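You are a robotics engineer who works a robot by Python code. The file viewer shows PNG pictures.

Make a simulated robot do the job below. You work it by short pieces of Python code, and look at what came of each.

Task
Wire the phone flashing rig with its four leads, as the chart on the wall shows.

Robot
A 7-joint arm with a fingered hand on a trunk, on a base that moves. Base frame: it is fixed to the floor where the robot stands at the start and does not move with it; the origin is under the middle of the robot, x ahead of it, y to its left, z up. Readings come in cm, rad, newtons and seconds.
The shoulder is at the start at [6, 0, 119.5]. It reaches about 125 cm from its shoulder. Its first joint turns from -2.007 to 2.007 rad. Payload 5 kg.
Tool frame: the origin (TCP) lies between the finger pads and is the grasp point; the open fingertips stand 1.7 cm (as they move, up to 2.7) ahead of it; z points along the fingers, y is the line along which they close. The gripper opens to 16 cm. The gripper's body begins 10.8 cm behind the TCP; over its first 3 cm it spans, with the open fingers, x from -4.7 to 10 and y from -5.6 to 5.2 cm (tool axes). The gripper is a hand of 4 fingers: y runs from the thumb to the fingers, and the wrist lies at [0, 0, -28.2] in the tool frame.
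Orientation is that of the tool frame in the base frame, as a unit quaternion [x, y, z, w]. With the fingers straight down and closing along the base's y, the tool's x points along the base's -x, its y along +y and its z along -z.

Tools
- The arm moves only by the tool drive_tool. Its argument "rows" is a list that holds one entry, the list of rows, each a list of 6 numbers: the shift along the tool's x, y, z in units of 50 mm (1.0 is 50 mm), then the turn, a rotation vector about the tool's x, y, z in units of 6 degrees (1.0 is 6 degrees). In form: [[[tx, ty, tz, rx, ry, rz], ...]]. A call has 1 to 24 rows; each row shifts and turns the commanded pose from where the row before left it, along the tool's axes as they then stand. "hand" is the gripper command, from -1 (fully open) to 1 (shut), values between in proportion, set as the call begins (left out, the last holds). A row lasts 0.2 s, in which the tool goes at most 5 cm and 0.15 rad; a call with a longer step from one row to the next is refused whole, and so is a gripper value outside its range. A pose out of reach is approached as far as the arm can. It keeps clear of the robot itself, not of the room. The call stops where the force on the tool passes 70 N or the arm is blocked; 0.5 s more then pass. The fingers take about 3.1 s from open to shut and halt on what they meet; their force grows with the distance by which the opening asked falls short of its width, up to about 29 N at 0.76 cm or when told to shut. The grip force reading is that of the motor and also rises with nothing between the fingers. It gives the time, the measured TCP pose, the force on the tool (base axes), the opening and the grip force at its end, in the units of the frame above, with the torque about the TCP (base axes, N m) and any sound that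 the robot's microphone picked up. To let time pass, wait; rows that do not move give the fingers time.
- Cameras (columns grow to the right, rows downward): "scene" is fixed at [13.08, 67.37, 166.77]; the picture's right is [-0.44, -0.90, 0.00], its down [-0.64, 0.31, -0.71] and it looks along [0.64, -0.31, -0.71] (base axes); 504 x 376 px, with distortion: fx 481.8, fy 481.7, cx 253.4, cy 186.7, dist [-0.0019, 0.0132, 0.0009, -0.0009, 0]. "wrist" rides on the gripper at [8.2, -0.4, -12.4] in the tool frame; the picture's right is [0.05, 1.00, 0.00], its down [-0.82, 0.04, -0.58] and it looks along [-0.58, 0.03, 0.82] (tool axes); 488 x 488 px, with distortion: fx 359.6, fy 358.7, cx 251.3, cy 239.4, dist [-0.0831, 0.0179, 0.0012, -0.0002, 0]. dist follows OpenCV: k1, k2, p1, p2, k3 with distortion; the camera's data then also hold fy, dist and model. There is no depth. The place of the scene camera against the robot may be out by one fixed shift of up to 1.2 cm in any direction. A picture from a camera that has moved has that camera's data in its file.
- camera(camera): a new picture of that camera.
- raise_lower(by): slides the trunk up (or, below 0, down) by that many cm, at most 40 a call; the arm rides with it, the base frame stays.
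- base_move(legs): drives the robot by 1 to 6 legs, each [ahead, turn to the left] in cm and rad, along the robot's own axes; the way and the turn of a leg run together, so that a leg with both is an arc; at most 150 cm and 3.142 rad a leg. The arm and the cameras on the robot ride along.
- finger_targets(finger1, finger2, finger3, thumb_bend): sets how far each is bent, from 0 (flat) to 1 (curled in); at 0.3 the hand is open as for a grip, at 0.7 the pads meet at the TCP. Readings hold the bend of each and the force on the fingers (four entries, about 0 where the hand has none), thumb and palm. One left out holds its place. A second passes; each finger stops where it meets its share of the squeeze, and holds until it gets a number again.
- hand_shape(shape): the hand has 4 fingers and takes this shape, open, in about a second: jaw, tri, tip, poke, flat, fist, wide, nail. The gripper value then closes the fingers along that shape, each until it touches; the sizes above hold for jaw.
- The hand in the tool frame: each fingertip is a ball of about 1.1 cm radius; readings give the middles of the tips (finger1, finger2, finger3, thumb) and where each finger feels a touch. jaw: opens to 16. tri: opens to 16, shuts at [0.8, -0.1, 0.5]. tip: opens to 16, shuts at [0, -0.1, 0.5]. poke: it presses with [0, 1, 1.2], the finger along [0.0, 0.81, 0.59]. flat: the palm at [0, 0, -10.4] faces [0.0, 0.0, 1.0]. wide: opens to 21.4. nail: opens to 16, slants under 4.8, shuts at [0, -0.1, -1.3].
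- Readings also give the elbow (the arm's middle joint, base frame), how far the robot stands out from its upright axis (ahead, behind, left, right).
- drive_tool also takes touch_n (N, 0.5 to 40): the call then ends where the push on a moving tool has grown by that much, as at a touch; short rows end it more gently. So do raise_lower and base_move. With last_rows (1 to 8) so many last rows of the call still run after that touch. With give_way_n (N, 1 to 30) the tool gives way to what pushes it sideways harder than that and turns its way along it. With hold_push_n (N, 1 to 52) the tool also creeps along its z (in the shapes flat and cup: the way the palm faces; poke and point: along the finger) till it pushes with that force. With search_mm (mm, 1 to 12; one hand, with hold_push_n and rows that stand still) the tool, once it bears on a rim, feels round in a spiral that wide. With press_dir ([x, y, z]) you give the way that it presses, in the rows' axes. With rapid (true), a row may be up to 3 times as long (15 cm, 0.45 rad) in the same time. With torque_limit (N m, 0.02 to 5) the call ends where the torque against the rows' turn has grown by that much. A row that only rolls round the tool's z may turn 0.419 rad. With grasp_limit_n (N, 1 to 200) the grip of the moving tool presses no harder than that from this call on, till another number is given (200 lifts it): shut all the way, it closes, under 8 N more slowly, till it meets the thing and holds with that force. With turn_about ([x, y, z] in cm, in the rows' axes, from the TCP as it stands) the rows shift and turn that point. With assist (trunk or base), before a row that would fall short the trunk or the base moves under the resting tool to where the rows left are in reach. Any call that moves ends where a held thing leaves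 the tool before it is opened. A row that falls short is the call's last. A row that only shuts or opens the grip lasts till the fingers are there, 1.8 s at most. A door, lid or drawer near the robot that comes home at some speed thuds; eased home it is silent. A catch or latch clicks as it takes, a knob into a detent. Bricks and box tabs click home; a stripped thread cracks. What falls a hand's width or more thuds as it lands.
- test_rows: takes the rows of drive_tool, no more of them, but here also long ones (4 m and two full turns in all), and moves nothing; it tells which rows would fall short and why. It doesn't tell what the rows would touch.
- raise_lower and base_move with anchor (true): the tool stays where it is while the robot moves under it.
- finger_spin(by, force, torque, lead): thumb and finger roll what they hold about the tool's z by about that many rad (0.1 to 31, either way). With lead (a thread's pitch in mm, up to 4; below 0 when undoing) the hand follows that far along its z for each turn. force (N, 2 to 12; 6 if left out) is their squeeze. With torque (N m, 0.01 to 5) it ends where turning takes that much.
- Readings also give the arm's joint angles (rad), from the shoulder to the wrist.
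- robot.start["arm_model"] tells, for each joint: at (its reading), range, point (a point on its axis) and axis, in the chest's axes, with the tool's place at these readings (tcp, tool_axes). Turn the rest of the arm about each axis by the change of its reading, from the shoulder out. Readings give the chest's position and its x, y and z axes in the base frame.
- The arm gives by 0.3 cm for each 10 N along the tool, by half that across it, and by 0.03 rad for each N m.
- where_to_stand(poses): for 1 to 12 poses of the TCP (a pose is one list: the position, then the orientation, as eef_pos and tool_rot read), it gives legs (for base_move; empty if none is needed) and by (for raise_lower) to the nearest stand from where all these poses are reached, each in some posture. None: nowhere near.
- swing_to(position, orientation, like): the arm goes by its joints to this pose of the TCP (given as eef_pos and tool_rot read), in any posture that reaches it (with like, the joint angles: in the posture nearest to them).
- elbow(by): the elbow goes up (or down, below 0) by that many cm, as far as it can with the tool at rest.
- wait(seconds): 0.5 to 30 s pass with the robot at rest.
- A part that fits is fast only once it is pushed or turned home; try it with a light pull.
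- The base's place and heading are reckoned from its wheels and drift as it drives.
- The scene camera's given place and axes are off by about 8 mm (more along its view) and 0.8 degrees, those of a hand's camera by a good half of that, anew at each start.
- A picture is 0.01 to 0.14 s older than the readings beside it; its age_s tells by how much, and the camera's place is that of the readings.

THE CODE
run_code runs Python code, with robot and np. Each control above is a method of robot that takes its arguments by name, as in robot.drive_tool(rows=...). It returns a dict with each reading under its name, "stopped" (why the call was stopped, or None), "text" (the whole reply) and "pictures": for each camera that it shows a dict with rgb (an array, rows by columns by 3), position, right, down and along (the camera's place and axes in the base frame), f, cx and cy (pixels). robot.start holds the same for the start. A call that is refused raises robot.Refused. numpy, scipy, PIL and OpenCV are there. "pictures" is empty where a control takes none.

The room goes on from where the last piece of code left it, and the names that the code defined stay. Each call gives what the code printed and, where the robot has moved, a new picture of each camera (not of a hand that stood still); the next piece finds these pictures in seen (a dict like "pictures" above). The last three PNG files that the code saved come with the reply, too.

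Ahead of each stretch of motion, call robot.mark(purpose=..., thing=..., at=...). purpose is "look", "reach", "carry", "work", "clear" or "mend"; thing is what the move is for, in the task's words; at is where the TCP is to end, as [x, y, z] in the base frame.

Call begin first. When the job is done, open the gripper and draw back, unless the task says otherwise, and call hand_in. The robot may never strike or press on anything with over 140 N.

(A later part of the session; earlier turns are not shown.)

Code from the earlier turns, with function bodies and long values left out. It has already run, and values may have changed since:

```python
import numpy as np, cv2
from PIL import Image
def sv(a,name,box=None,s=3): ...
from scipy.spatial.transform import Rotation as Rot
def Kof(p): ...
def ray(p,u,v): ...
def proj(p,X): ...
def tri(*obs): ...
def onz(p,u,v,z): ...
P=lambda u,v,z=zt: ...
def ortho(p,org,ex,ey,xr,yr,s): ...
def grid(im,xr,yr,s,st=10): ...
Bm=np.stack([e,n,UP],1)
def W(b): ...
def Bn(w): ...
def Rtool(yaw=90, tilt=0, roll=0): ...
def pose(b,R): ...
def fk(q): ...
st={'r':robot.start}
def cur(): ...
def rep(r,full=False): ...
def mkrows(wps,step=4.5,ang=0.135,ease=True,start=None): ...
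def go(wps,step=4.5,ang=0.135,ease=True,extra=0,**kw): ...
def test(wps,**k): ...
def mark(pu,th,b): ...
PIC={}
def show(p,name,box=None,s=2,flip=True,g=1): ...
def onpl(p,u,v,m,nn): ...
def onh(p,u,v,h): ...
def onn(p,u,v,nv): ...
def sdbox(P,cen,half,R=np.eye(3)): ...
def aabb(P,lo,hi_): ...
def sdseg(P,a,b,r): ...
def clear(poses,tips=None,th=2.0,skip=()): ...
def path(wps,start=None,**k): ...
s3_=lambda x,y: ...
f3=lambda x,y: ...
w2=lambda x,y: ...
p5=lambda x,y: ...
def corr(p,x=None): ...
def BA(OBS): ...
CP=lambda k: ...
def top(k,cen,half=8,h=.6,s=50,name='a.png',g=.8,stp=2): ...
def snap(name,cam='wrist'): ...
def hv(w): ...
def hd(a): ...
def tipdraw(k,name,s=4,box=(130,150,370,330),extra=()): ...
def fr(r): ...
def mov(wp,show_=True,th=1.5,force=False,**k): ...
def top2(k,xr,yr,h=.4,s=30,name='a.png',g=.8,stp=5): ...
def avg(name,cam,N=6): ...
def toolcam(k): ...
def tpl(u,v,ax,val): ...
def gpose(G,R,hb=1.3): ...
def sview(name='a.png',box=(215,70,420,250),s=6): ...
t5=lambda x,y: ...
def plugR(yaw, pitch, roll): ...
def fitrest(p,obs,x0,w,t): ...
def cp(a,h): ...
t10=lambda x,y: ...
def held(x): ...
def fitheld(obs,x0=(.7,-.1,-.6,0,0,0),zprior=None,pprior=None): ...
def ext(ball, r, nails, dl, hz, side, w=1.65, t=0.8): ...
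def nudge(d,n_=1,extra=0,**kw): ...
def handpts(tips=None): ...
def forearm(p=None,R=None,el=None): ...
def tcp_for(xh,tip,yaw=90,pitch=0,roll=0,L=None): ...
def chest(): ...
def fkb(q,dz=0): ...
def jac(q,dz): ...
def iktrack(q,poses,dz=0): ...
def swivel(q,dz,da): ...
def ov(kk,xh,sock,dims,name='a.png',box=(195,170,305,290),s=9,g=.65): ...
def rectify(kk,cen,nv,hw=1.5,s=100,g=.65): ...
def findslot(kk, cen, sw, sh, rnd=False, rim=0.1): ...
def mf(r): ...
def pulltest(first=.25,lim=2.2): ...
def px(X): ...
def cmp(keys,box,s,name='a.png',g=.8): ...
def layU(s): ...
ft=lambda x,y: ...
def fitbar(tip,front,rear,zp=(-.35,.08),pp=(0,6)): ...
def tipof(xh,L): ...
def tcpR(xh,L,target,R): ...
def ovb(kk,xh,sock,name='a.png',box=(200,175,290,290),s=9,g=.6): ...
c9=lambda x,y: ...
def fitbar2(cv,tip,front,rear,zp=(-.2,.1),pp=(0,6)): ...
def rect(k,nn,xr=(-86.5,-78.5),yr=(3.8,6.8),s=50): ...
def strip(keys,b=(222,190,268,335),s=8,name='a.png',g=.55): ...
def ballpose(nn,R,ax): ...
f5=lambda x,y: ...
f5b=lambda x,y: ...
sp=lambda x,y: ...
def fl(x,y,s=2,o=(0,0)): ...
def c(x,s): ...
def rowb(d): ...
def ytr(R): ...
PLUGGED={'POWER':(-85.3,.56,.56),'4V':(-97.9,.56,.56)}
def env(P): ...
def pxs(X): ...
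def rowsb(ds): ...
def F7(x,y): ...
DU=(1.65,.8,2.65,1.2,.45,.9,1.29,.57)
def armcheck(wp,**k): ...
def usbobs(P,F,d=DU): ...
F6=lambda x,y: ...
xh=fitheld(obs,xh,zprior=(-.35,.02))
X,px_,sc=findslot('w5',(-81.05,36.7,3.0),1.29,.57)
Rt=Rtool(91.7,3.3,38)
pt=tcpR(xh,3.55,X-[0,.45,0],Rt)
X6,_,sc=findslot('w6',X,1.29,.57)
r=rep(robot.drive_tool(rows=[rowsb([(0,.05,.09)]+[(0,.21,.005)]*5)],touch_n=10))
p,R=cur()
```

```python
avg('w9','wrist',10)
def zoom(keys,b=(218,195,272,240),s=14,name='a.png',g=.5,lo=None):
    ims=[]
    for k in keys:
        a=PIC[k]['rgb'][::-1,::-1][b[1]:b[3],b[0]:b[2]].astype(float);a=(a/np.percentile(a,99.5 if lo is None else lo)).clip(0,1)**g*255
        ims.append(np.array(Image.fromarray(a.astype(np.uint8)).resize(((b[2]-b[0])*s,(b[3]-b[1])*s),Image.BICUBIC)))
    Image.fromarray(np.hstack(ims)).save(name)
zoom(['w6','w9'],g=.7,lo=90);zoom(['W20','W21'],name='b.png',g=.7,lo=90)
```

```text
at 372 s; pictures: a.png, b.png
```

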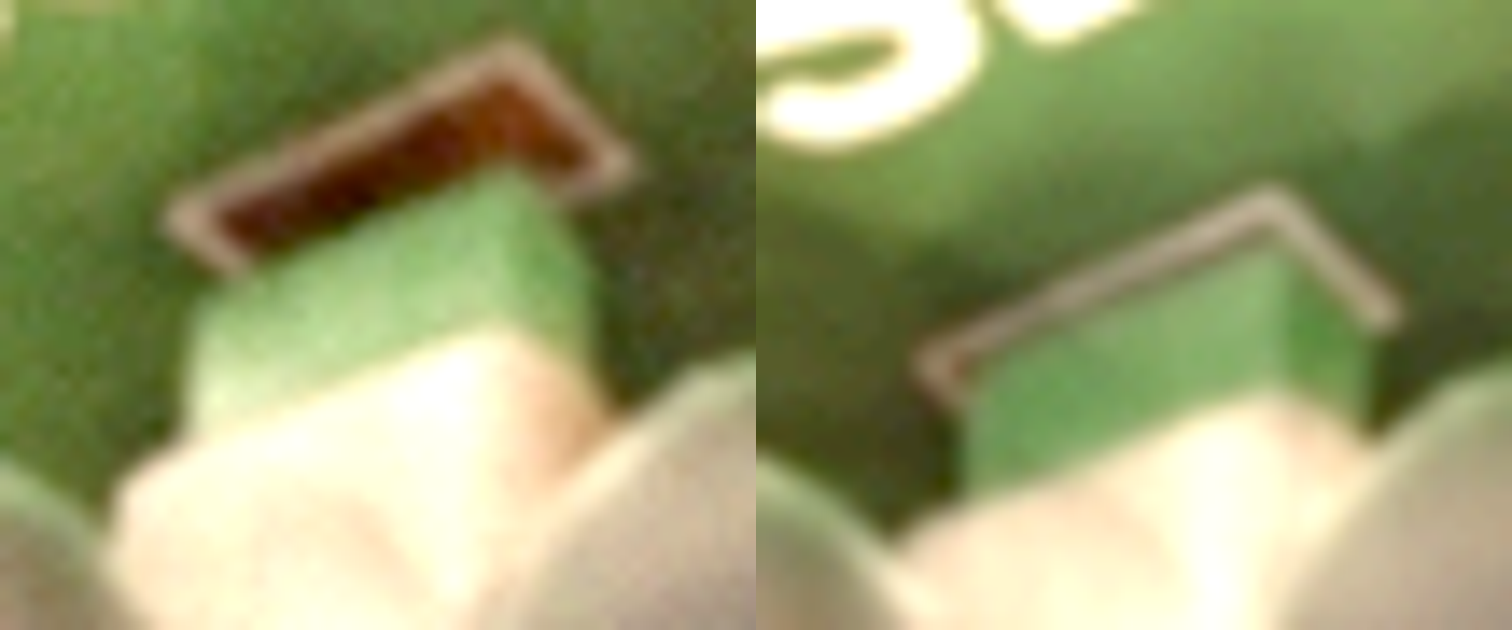

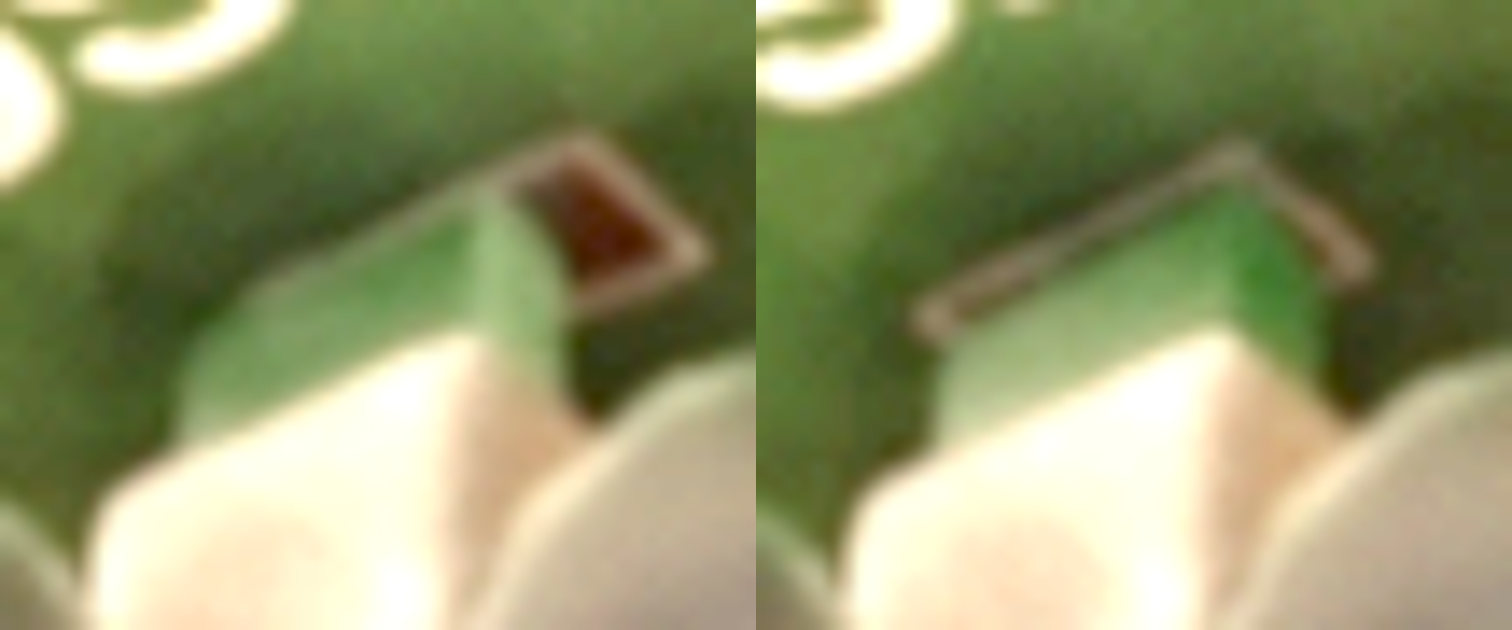

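```python
strip(['w6','w9'],(205,190,285,320),9,'a.png',g=.7)
```

```text
at 372 s; pictures: a.png
```

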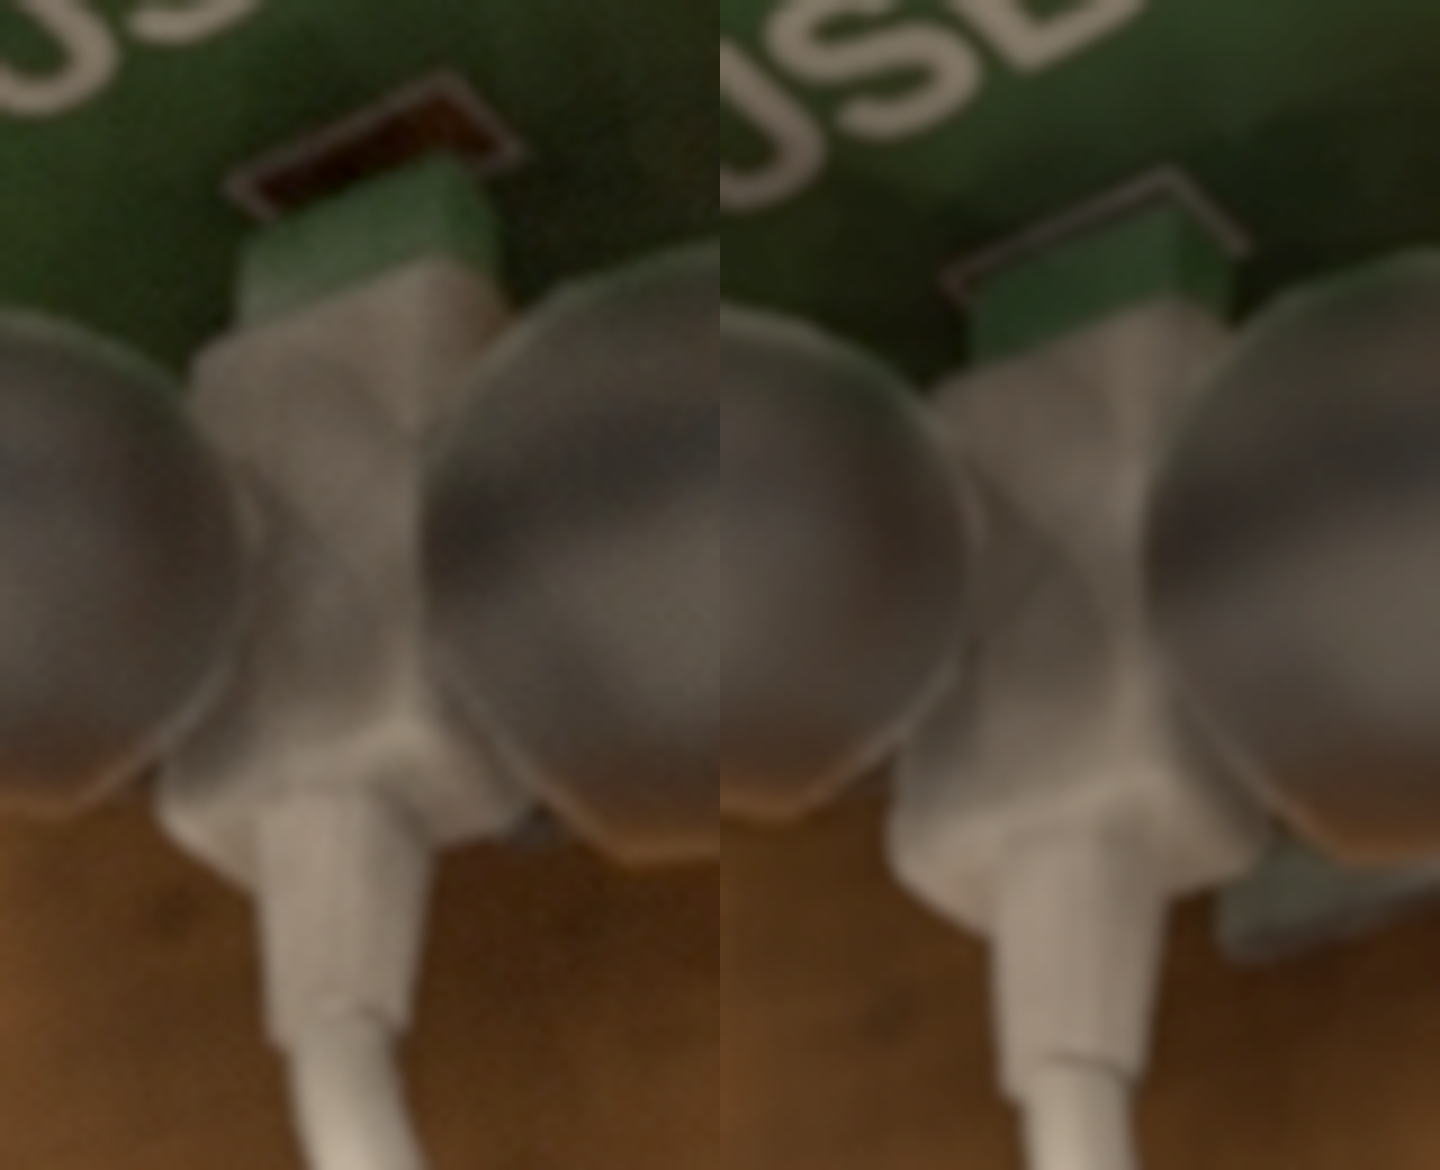

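```python
F9=lambda x,y: fl(x-720,y,9,(205,190))
xh=fitheld(usbobs(dict(tTL=(972,298),tTR=(1175,200),tBR=(1236,262),fTR=(1160,295),rTR=(1140,778),rTL=(882,862),rBR=(1268,862)),F9),xh,zprior=(-.35,.02))
mark('mend','white lead into CRADLE USB',(-81.55,34.25,3.1))
r=rep(robot.drive_tool(rows=[rowsb([(0,-.14,0),(-.04,.02,.09)])]))
avg('w10','wrist',4);zoom(['w9','w10'],g=.7,lo=90)
```

```text
held [  1.18  -0.22  -0.41  -1.23  -3.9  -41.08] sd [0.02 0.01 0.02 0.31 0.47 0.96] rms 1.4370488781492226
t 372.1 stop None tcp [-81.32  34.1    3.13] z [-0.62  0.04 -0.79] x [-0.01 -1.   -0.04] F [ 0.8   0.61 -1.9 ] w 11.25 gf 17.1
at 372 s; pictures: scene, wrist, a.png
```

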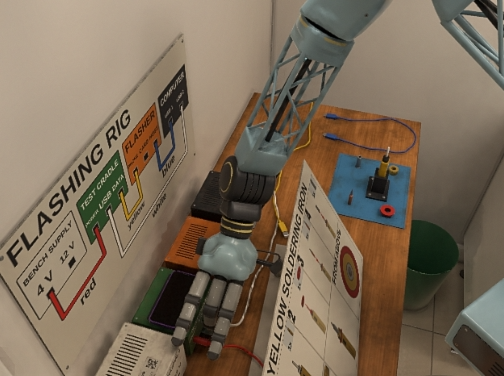

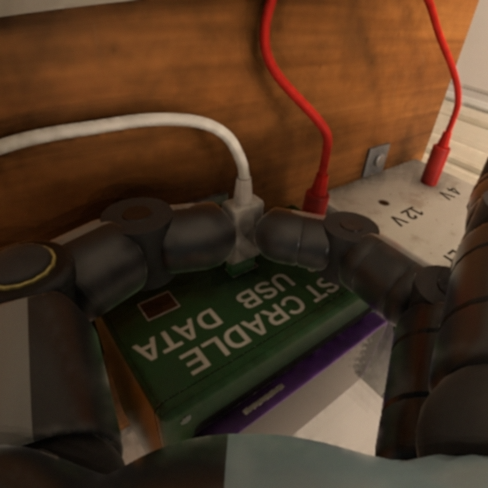

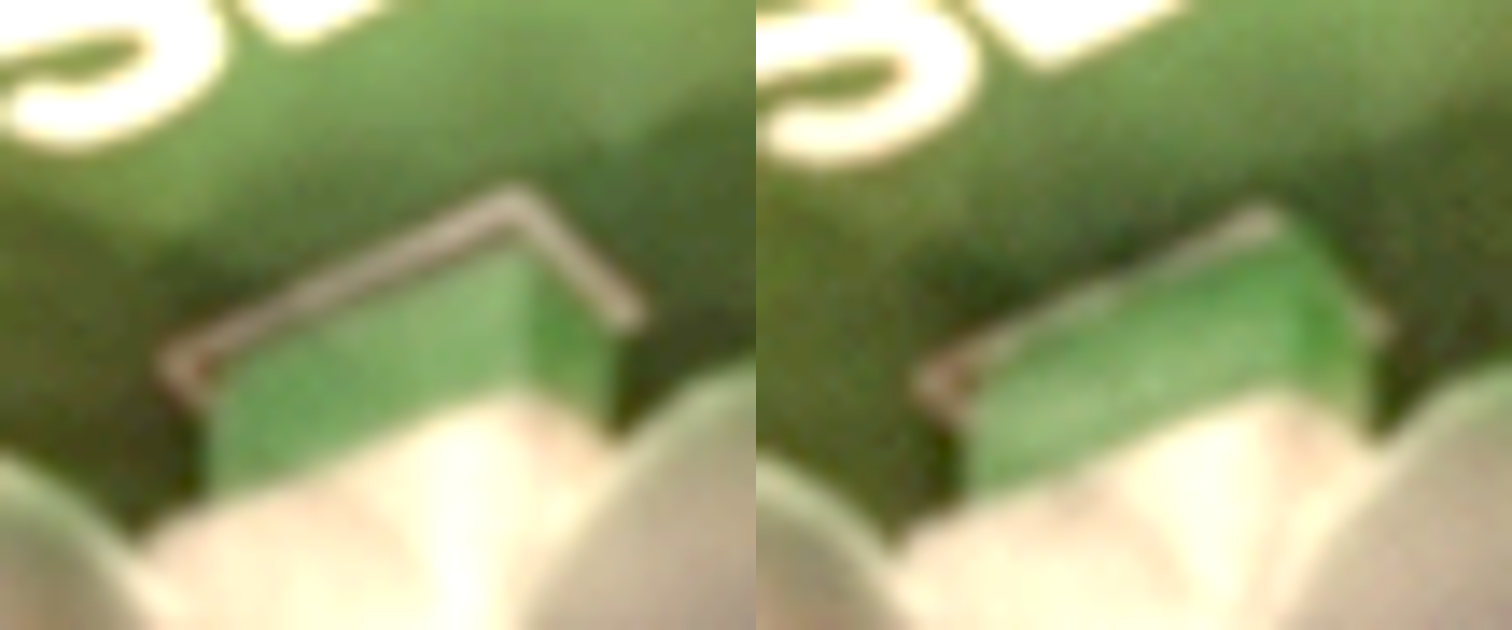

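```python
from scipy.ndimage import map_coordinates,gaussian_filter
def edgefit(k,a,b,ch=(0,0,1),half=3.,N=25,sgn=1):
    # a,b: flipped-picture points; returns refined end points (flipped coords)
    im=PIC[k]['rgb'][::-1,::-1].astype(float)@np.array(ch,float);im=gaussian_filter(im,.6)
    a=np.array(a,float);b=np.array(b,float);d=(b-a)/np.linalg.norm(b-a);nn=np.array([-d[1],d[0]]);ts=np.linspace(-half,half,61);P=[]
    for u in np.linspace(0,1,N):
        c_=a+(b-a)*u;Q=c_+np.outer(ts,nn);v=map_coordinates(im,[Q[:,1],Q[:,0]],order=3);g=np.gradient(v)*sgn;g=np.clip(g-.5*g.max(),0,None)
        P.append((u,(g*ts).sum()/g.sum()))
    P=np.array(P);m=np.polyfit(P[:,0],P[:,1],1);return a+nn*m[1],b+nn*(m[0]+m[1]),float(np.std(P[:,1]-np.polyval(m,P[:,0])))
def Z(x,y,s=14,o=(218,195)): return np.array([(x+.5)/s-.5+o[0],(y+.5)/s-.5+o[1]])
def edgeroll(k,a,b,fw=(0,1,0)):
    p=CP(k);d1=ray(p,*(487-a))[1];d2=ray(p,*(487-b))[1];nn=np.cross(d1,d2);l=np.cross(nn,fw);l/=np.linalg.norm(l);l*=np.sign(l[0]);return np.degrees(np.arctan2(l[2],l[0]))
for k,a,b in (('W21',Z(900-756,470),Z(1180-756,345)),('w6',Z(200,438),Z(460,338)),('w9',Z(200,508),Z(480,402)),('w10',Z(960-756,505),Z(1240-756,400))):
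    A,B,s_=edgefit(k,a,b,(1,-.3,.6));print(k,'body edge slope',np.degrees(np.arctan2(*(B-A)[::-1])).round(1),round(s_,2),'east side up by',edgeroll(k,A,B).round(1),ytr(PIC[k]['tcp'][1]))
for k,a,b in (('W21',Z(940-756,292),Z(1220-756,148)),('w6',Z(200,190),Z(480,48)),('w9',Z(200,335),Z(490,192))):
    A,B,s_=edgefit(k,a,b,(1,-.3,.6),half=1.8);print(k,'slot edge slope',np.degrees(np.arctan2(*(B-A)[::-1])).round(1),round(s_,2),'east side up by',edgeroll(k,A,B).round(1))
```

```text
W21 body edge slope -24.6 0.15 east side up by -30.6 [93.64  3.69 40.72]
w6 body edge slope -21.4 0.25 east side up by -33.5 [91.56  3.05 38.16]
w9 body edge slope -21.7 0.09 east side up by -33.6 [91.43  3.   38.18]
w10 body edge slope -21.4 0.11 east side up by -33.8 [91.39  3.05 38.  ]
W21 slot edge slope -26.5 0.07 east side up by -28.0
w6 slot edge slope -25.9 0.1 east side up by -27.8
w9 slot edge slope -24.9 0.04 east side up by -29.4
at 372 s; pictures: none, as the robot has not moved
```

```python
def edgeroll(k,a,b,fw=(0,1,0)):
    p=CP(k);d1=ray(p,*(487-a))[1]@Bm;d2=ray(p,*(487-b))[1]@Bm;nn=np.cross(d1,d2);l=np.cross(nn,fw);l/=np.linalg.norm(l);l*=np.sign(l[0]);return np.degrees(np.arctan2(l[2],l[0]))
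print(ray(CP('w9'),240,240))
for k,a,b in (('W21',Z(900-756,470),Z(1180-756,345)),('w6',Z(200,438),Z(460,338)),('w9',Z(200,508),Z(480,402)),('w10',Z(960-756,505),Z(1240-756,400))):
    A,B,s_=edgefit(k,a,b,(1,-.3,.6));print(k,'body east side up by',edgeroll(k,A,B).round(1))
for k,a,b in (('W21',Z(940-756,292),Z(1220-756,148)),('w6',Z(200,190),Z(480,48)),('w9',Z(200,335),Z(490,192))):
    A,B,s_=edgefit(k,a,b,(1,-.3,.6),half=1.8);print(k,'slot east side up by',edgeroll(k,A,B).round(1))
print(st['r']['fingertips'])
for ro in(33,34,35,36):
    Rg=Rtool(90.5,3,ro);print(ro,clear([(np.array([-81.5,35.25,2.95]),Rg)],th=1.5))
```

```text
(array([58.33, 41.48, 92.2 ]), array([ 0.05,  0.79, -0.62]))
W21 body east side up by -1.2
w6 body east side up by -3.5
w9 body east side up by -3.0
w10 body east side up by -3.1
W21 slot east side up by -0.4
w6 slot east side up by -0.1
w9 slot east side up by -0.5
[[2.96, 10.56, 0.02], [-0.07, 1.26, -1.18], [-3.01, 12.26, -1.37], [0.03, -1.66, -1.52]]
33 {'supply': (-0.19, 'f3', 0), 'cradle': (0.21, 'th', 0), 'flasher': (0.15, 'th', 0), 'table': (1.46, 'th', 0)}
34 {'supply': (-0.03, 'f3', 0), 'cradle': (0.21, 'th', 0), 'flasher': (0.15, 'th', 0), 'table': (1.38, 'th', 0)}
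35 {'supply': (0.13, 'f3', 0), 'cradle': (0.21, 'th', 0), 'flasher': (0.15, 'th', 0), 'table': (1.3, 'th', 0)}
36 {'supply': (0.29, 'f3', 0), 'cradle': (0.21, 'th', 0), 'flasher': (0.15, 'th', 0), 'table': (1.22, 'th', 0)}
at 372 s; pictures: none, as the robot has not moved
```

```python
def tweak(d=(0,0,0),rv=(0,0,0),L=3.55,N=2,tail=(),**kw):
    # shift the plug's tip by d (bench, cm) and turn about it by rv (bench, deg); tail: more shifts
    p,R=cur();tp=tipof(xh,L);rows=[];Rc=R
    dR=Rot.from_rotvec(Bm@np.radians(rv)/N).as_matrix()
    for i in range(N):
        R1=dR@Rc;sh=Bm@np.array(d,float)/N+Rc@tp-R1@tp
        rows.append([float(v) for v in np.r_[Rc.T@sh/5,Rot.from_matrix(Rc.T@R1).as_rotvec()/np.radians(6)]]);Rc=R1
    for s_ in tail: rows.append([float(v) for v in np.r_[Rc.T@(Bm@np.array(s_,float))/5,0,0,0]])
    return rep(robot.drive_tool(rows=[rows],**kw))
r=tweak((-.08,0,-.08),(0,-2.4,-.6));print(ytr(cur()[1]))
avg('w11','wrist',4);zoom(['w10','w11'],g=.7,lo=90)
```

```text
t 372.8 stop None tcp [-81.56  34.11   3.08] z [-0.59  0.04 -0.81] x [-0.01 -1.   -0.04] F [ 0.   0.  -1.5] w 11.26 gf 16.6
[91.06  3.12 35.82]
at 373 s; pictures: scene, wrist, a.png
```

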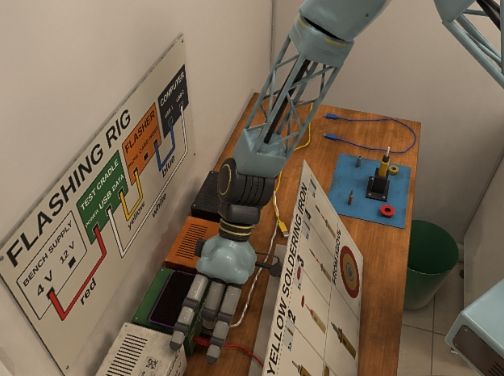

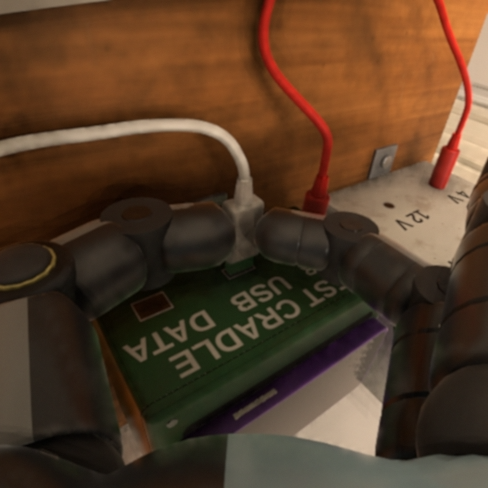

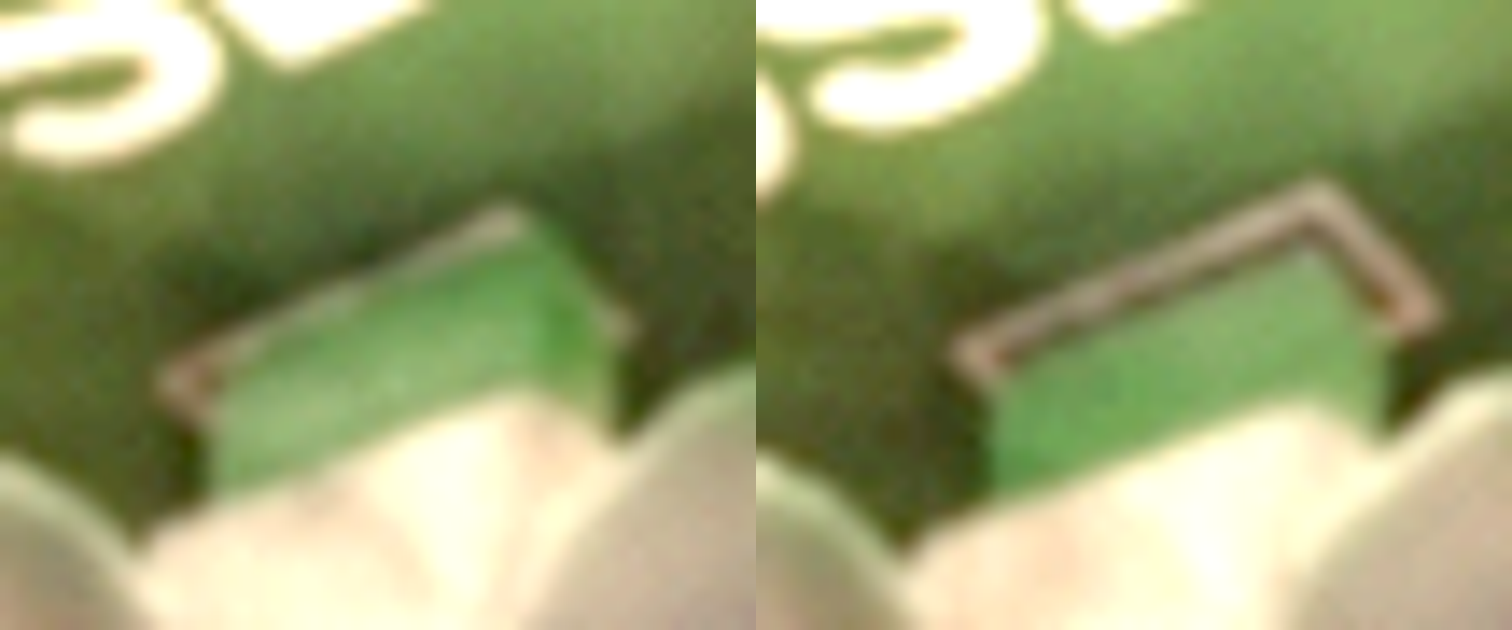

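```python
mark('work','white lead into CRADLE USB',(-81.5,35.3,3.0))
r=nudge([0,.7,0],5,touch_n=5)
avg('w12','wrist',3);zoom(['w11','w12'],g=.7,lo=90)
```

```text
t 374.4 stop stopped in row 5: the force on the tool changed by as much as was asked; the commanded pose now lies on the row's line, as far along as the tool got tcp [-81.64  34.4    3.01] z [-0.59  0.04 -0.81] x [-0.01 -1.   -0.04] F [0.07 1.84 0.7 ] w 11.26 gf 16.1
at 374 s; pictures: scene, wrist, a.png
```

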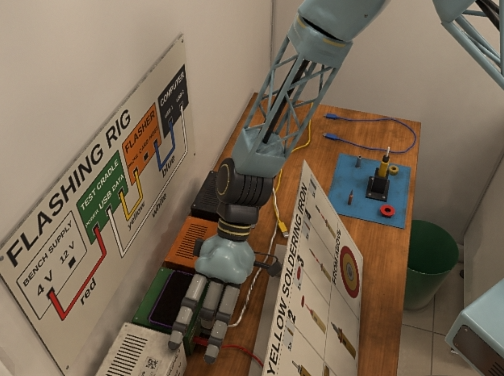

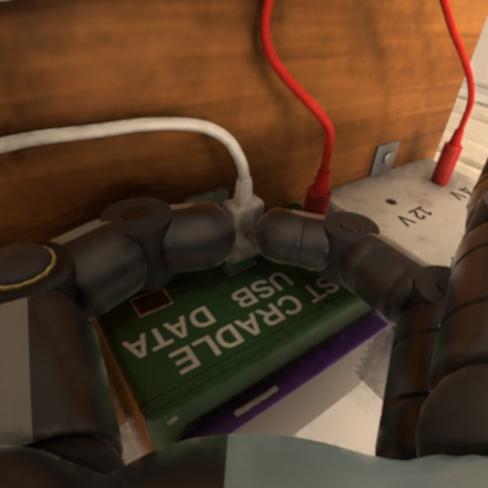

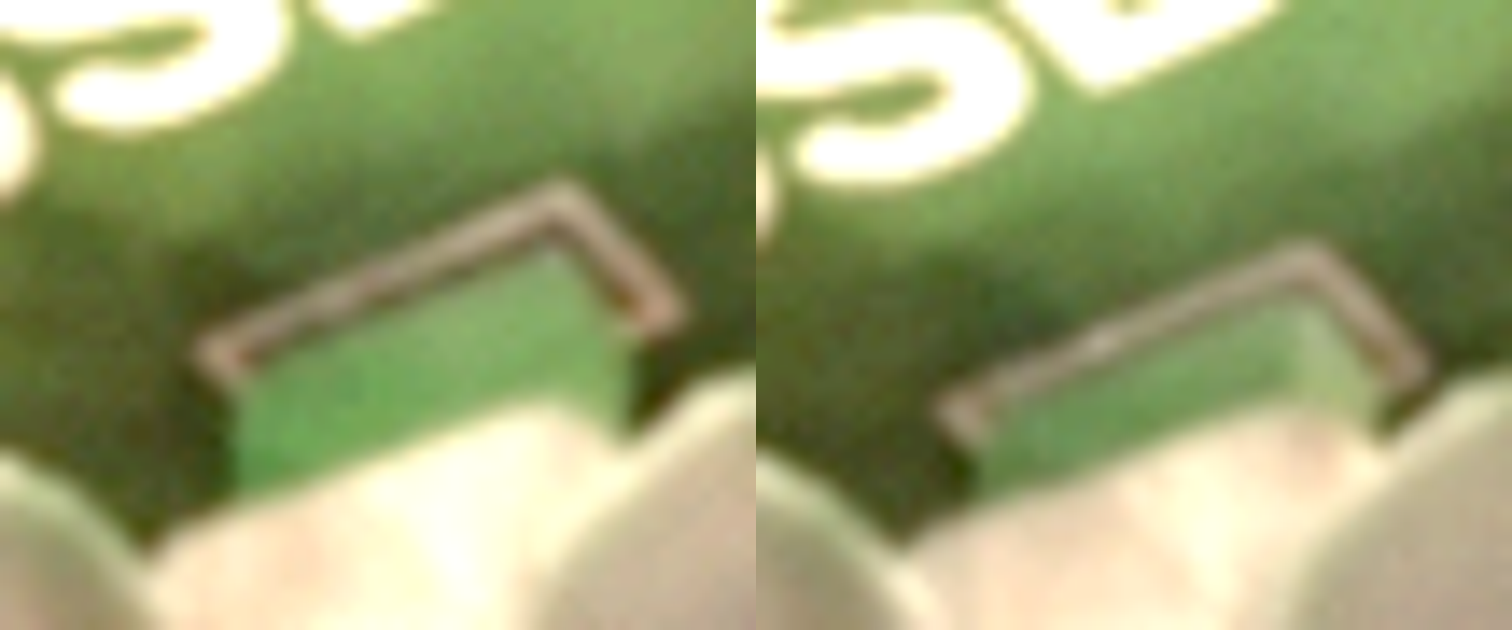

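```python
r=nudge([0,1.0,0],5,touch_n=12);print(r['touch'])
avg('w13','wrist',3);strip(['w12','w13'],(205,190,285,320),8,'a.png',g=.7)
```

```text
t 375.7 stop None tcp [-81.66  35.02   3.09] z [-0.59  0.04 -0.81] x [-0.02 -1.   -0.04] F [ 1.36 -8.69  1.2 ] w 11.26 gf 17.2
heard snap
[None, [-0.16, 0.49, -0.24], None, [-0.11, -0.86, -0.9]]
at 376 s; pictures: scene, wrist, a.png
```

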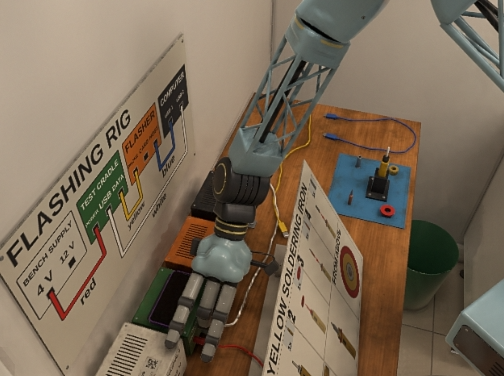

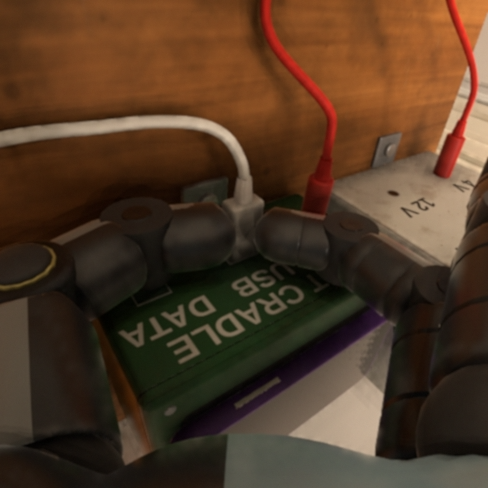

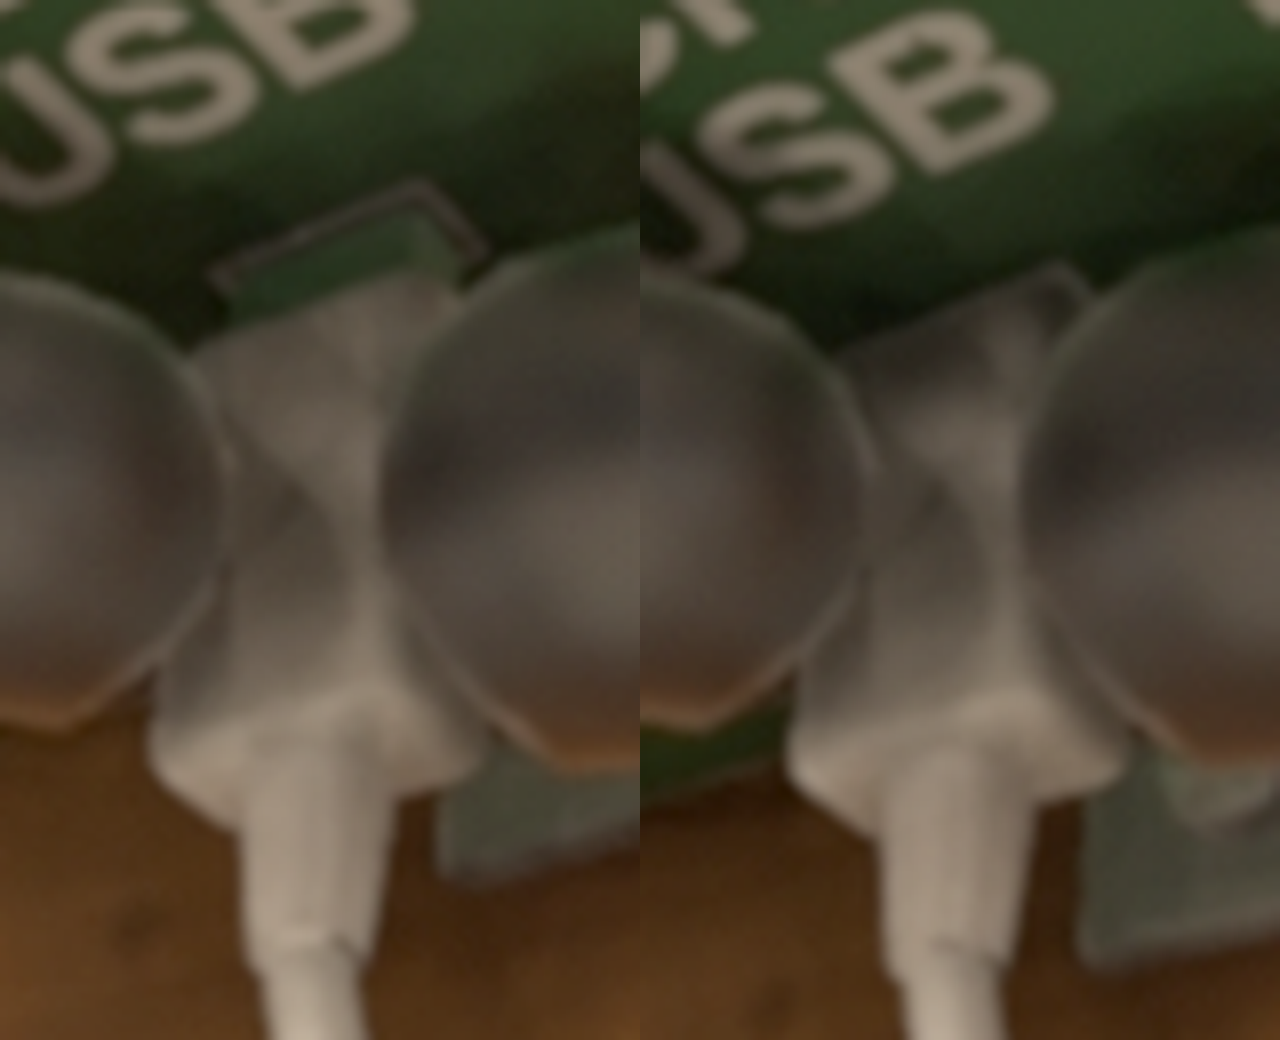

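```python
mark('work','light pull on the white plug in USB',(-81.6,34.6,3.05))
r=pulltest(first=.44,lim=1.8)
avg('w14','wrist',2);strip(['w13','w14'],(205,190,285,320),6,'a.png',g=.7)
```

```text
t 376.6 stop None tcp [-81.64  35.     3.12] z [-0.58  0.05 -0.81] x [-0.01 -1.   -0.05] F [-0.56  2.07 -3.1 ] w 11.26 gf 17.3
mean [-0.19  2.21 -1.85]
at 377 s; pictures: scene, wrist, a.png
```

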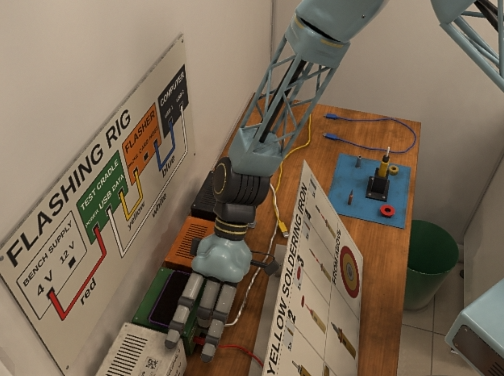

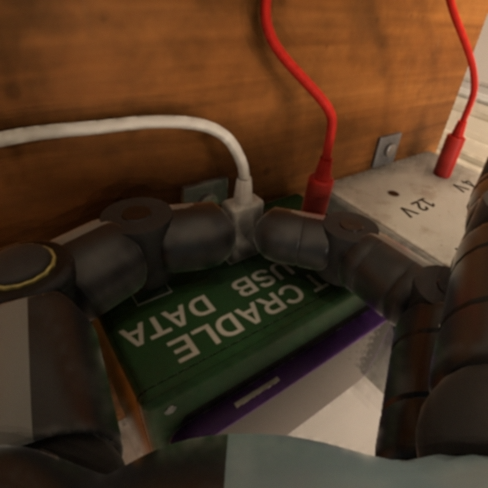

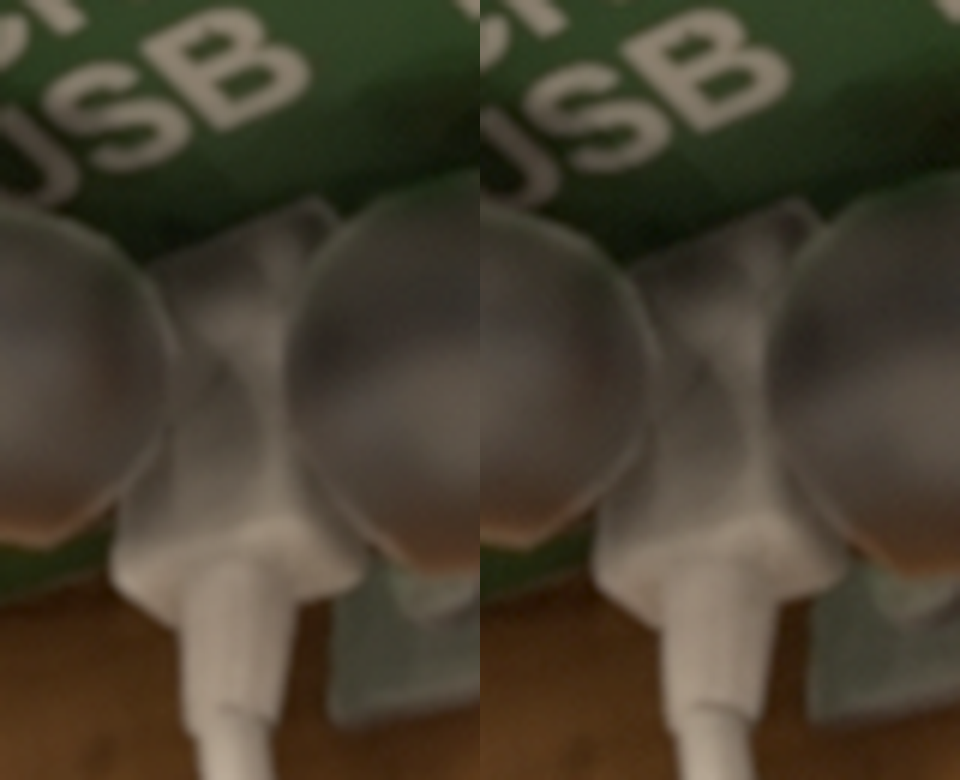

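```python
mark('clear','white lead',(-78,34.3,8))
r=rep(robot.drive_tool(rows=[[[0.]*6]],hand=hv(3.0)));print(r['fingertips'],r['finger forces'])
PLUGGED['USB']=(-81.1,.83,.4)
snap('w15');avg('s','scene',5);sv(PIC['s']['rgb'],'a.png',(230,80,400,270),6);top('s',(-30,28),30,.4,16,'b.png',stp=5)
```

```text
t 378.5 stop None tcp [-81.6   34.98   3.15] z [-0.58  0.05 -0.81] x [-0.01 -1.   -0.05] F [ 0.29  0.13 -0.3 ] w 2.97 gf 0.1
[[2.98, 12.16, -1.17], [-0.02, 2.54, -1.17], [-2.97, 12.44, -1.48], [-0.1, -2.76, -1.36]] [0.1, 0.0, 0.1, 0.0, 0.1, 0.0]
at 379 s; pictures: scene, wrist, a.png, b.png
```

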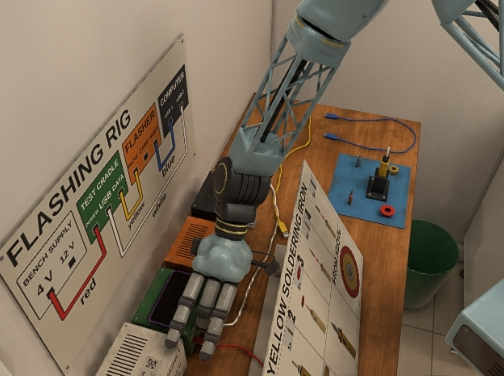

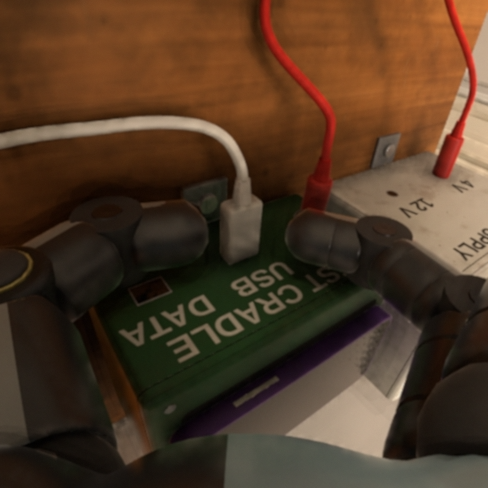

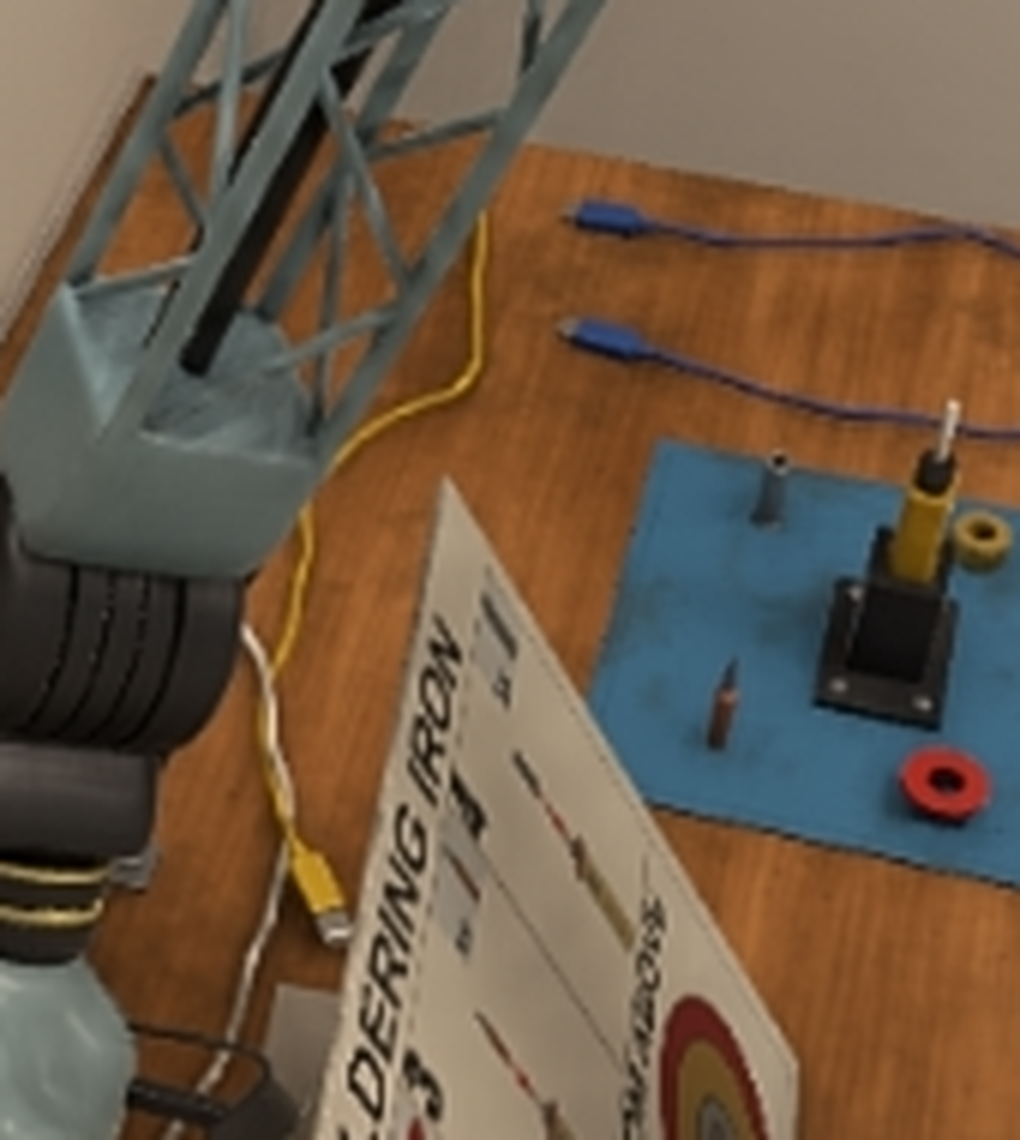

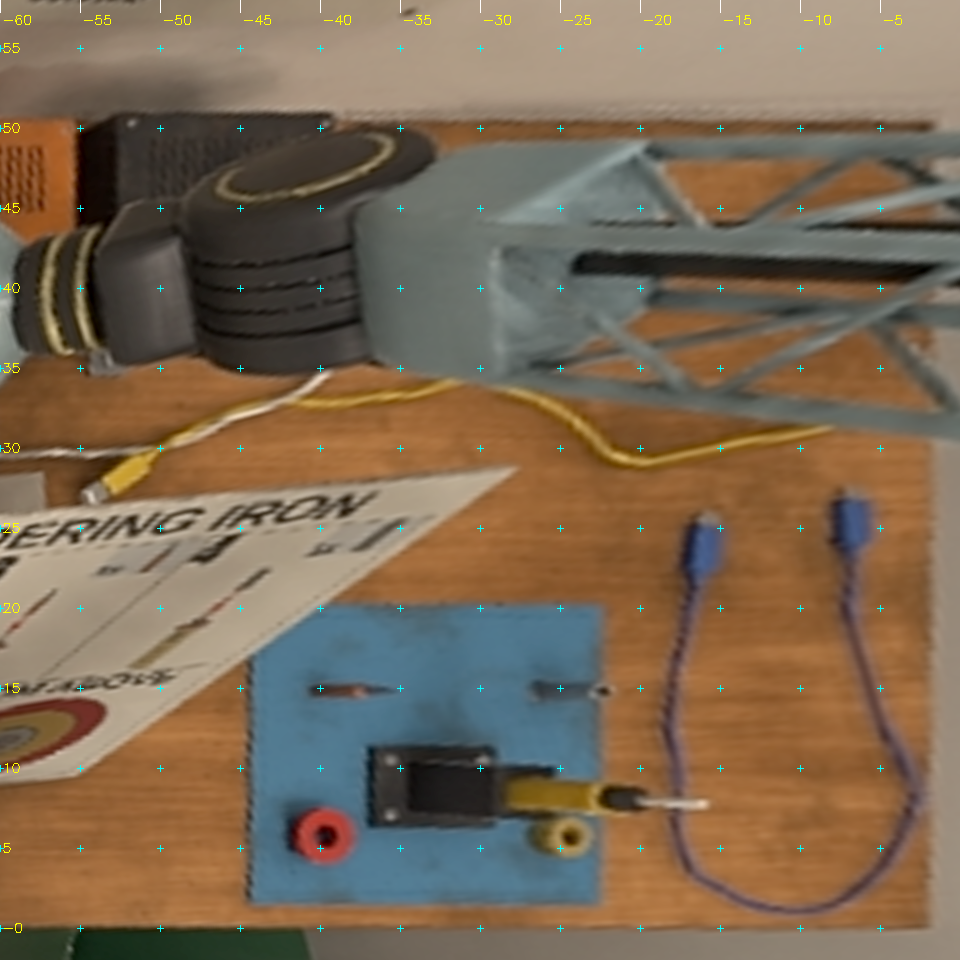

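```python
Gy=np.array([-51.4,28.9])
for yw in (190,195,200,205):
    Rg=Rtool(yw,6,3);print(yw,clear([(gpose(Gy,Rg),Rg),(gpose(Gy,Rg,7),Rg)],th=3,skip=('table',)))
Rg=Rtool(195,6,3)
p,R=cur()
wp=[((-79.7,34.6,5.9),Rtool(91,1,34)),((-76,34.9,11),Rtool(93,-3,20)),((-62,35.2,13),Rtool(100,-4,4)),((-48,34,13),Rtool(140,0,3)),(gpose(Gy,Rg,9),Rg)]
print(clear(path(wp),th=2.5));print(armcheck(wp));rows=mkrows(wp);print(len(rows),robot.test_rows(rows=[rows])['text'])
```

```text
190 {'computer': (-0.56, 'th', 0), 'board': (1.57, 'f3', 1)}
195 {'computer': (-0.46, 'th', 0), 'board': (2.18, 'palm', 1)}
200 {'computer': (-0.31, 'th', 0), 'board': (2.34, 'palm', 1)}
205 {'computer': (-0.12, 'th', 0), 'board': (2.56, 'palm', 1)}
{'supply': (0.65, 'f3', 0), 'cradle': (0.38, 'th', 0), 'flasher': (0.36, 'th', 0), 'table': (0.68, 'th', 0), 'pPOWER': (1.81, 'f2', 0), 'pUSB': (0.48, 'th', 0), 'board': (1.23, 'f3', 49), 'computer': (1.73, 'th', 56)}
([2.7, 4.1, 8.1, 11.8, 13.7, 14.7, 15.2, 15.3, 15.1, 14.9, 15.1, 15.3, 15.4, 15.3, 14.9, 14.4, 13.6, 12.6, 11.5, 10.1, 9.4], array([-0.11,  0.73,  0.23,  1.94, -0.17,  0.6 , -3.64]), array([-53.4,   5.3,  74.1]))
20 every row is in reach
fingertips at the last pose, as now bent (base frame): [[73.4, 16.4, 89.1], [75.3, 26.3, 88.8], [68.0, 18.9, 90.1], [77.8, 31.0, 88.8]]
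at 379 s; pictures: scene, wrist
```

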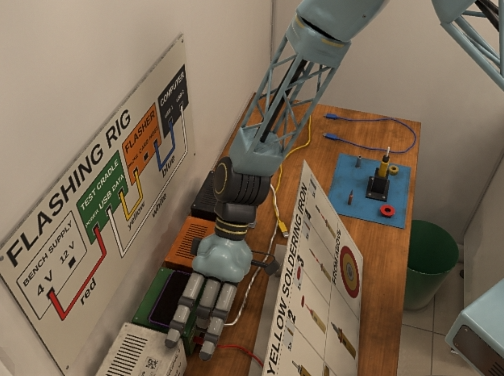

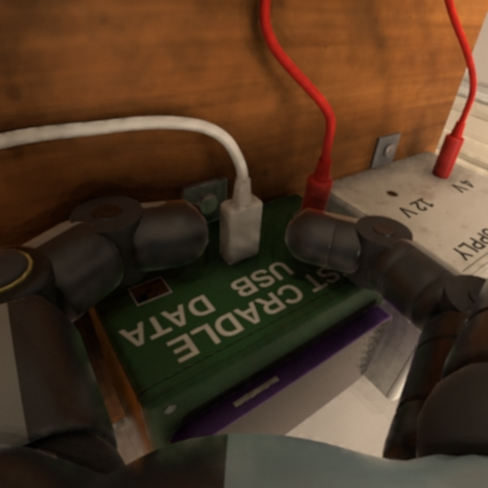

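```python
wp=[((-79.7,34.6,5.9),Rtool(91,1,34)),((-76,34.9,11),Rtool(93,-3,20)),((-62,35.4,13.5),Rtool(98,-4,4)),((-46,34,14),Rtool(112,-2,3))]
mark('reach','yellow lead',(-46,34,14))
r=mov(wp,th=2)
avg('y1','wrist',3);avg('s','scene',4);show(PIC['y1'],'a.png',None,2,g=.8);top('y1',(-44,33),15,.4,32,'b.png',stp=2);top('s',(-30,28),30,.4,16,'c.png',stp=5)
```

```text
clear {'supply': (0.65, 'f3', 0), 'cradle': (0.38, 'th', 0), 'flasher': (0.36, 'th', 0), 'table': (0.68, 'th', 0), 'pPOWER': (1.81, 'f2', 0), 'pUSB': (0.48, 'th', 0), 'board': (1.71, 'cam', 11)}
t 381.2 stop None tcp [-45.94  34.06  14.12] z [-0.04 -0.05 -1.  ] x [ 0.37 -0.93  0.03] F [-0.5  -0.19 -0.1 ] w 2.97 gf 0.1
at 381 s; pictures: scene, wrist, a.png, b.png, c.png
```

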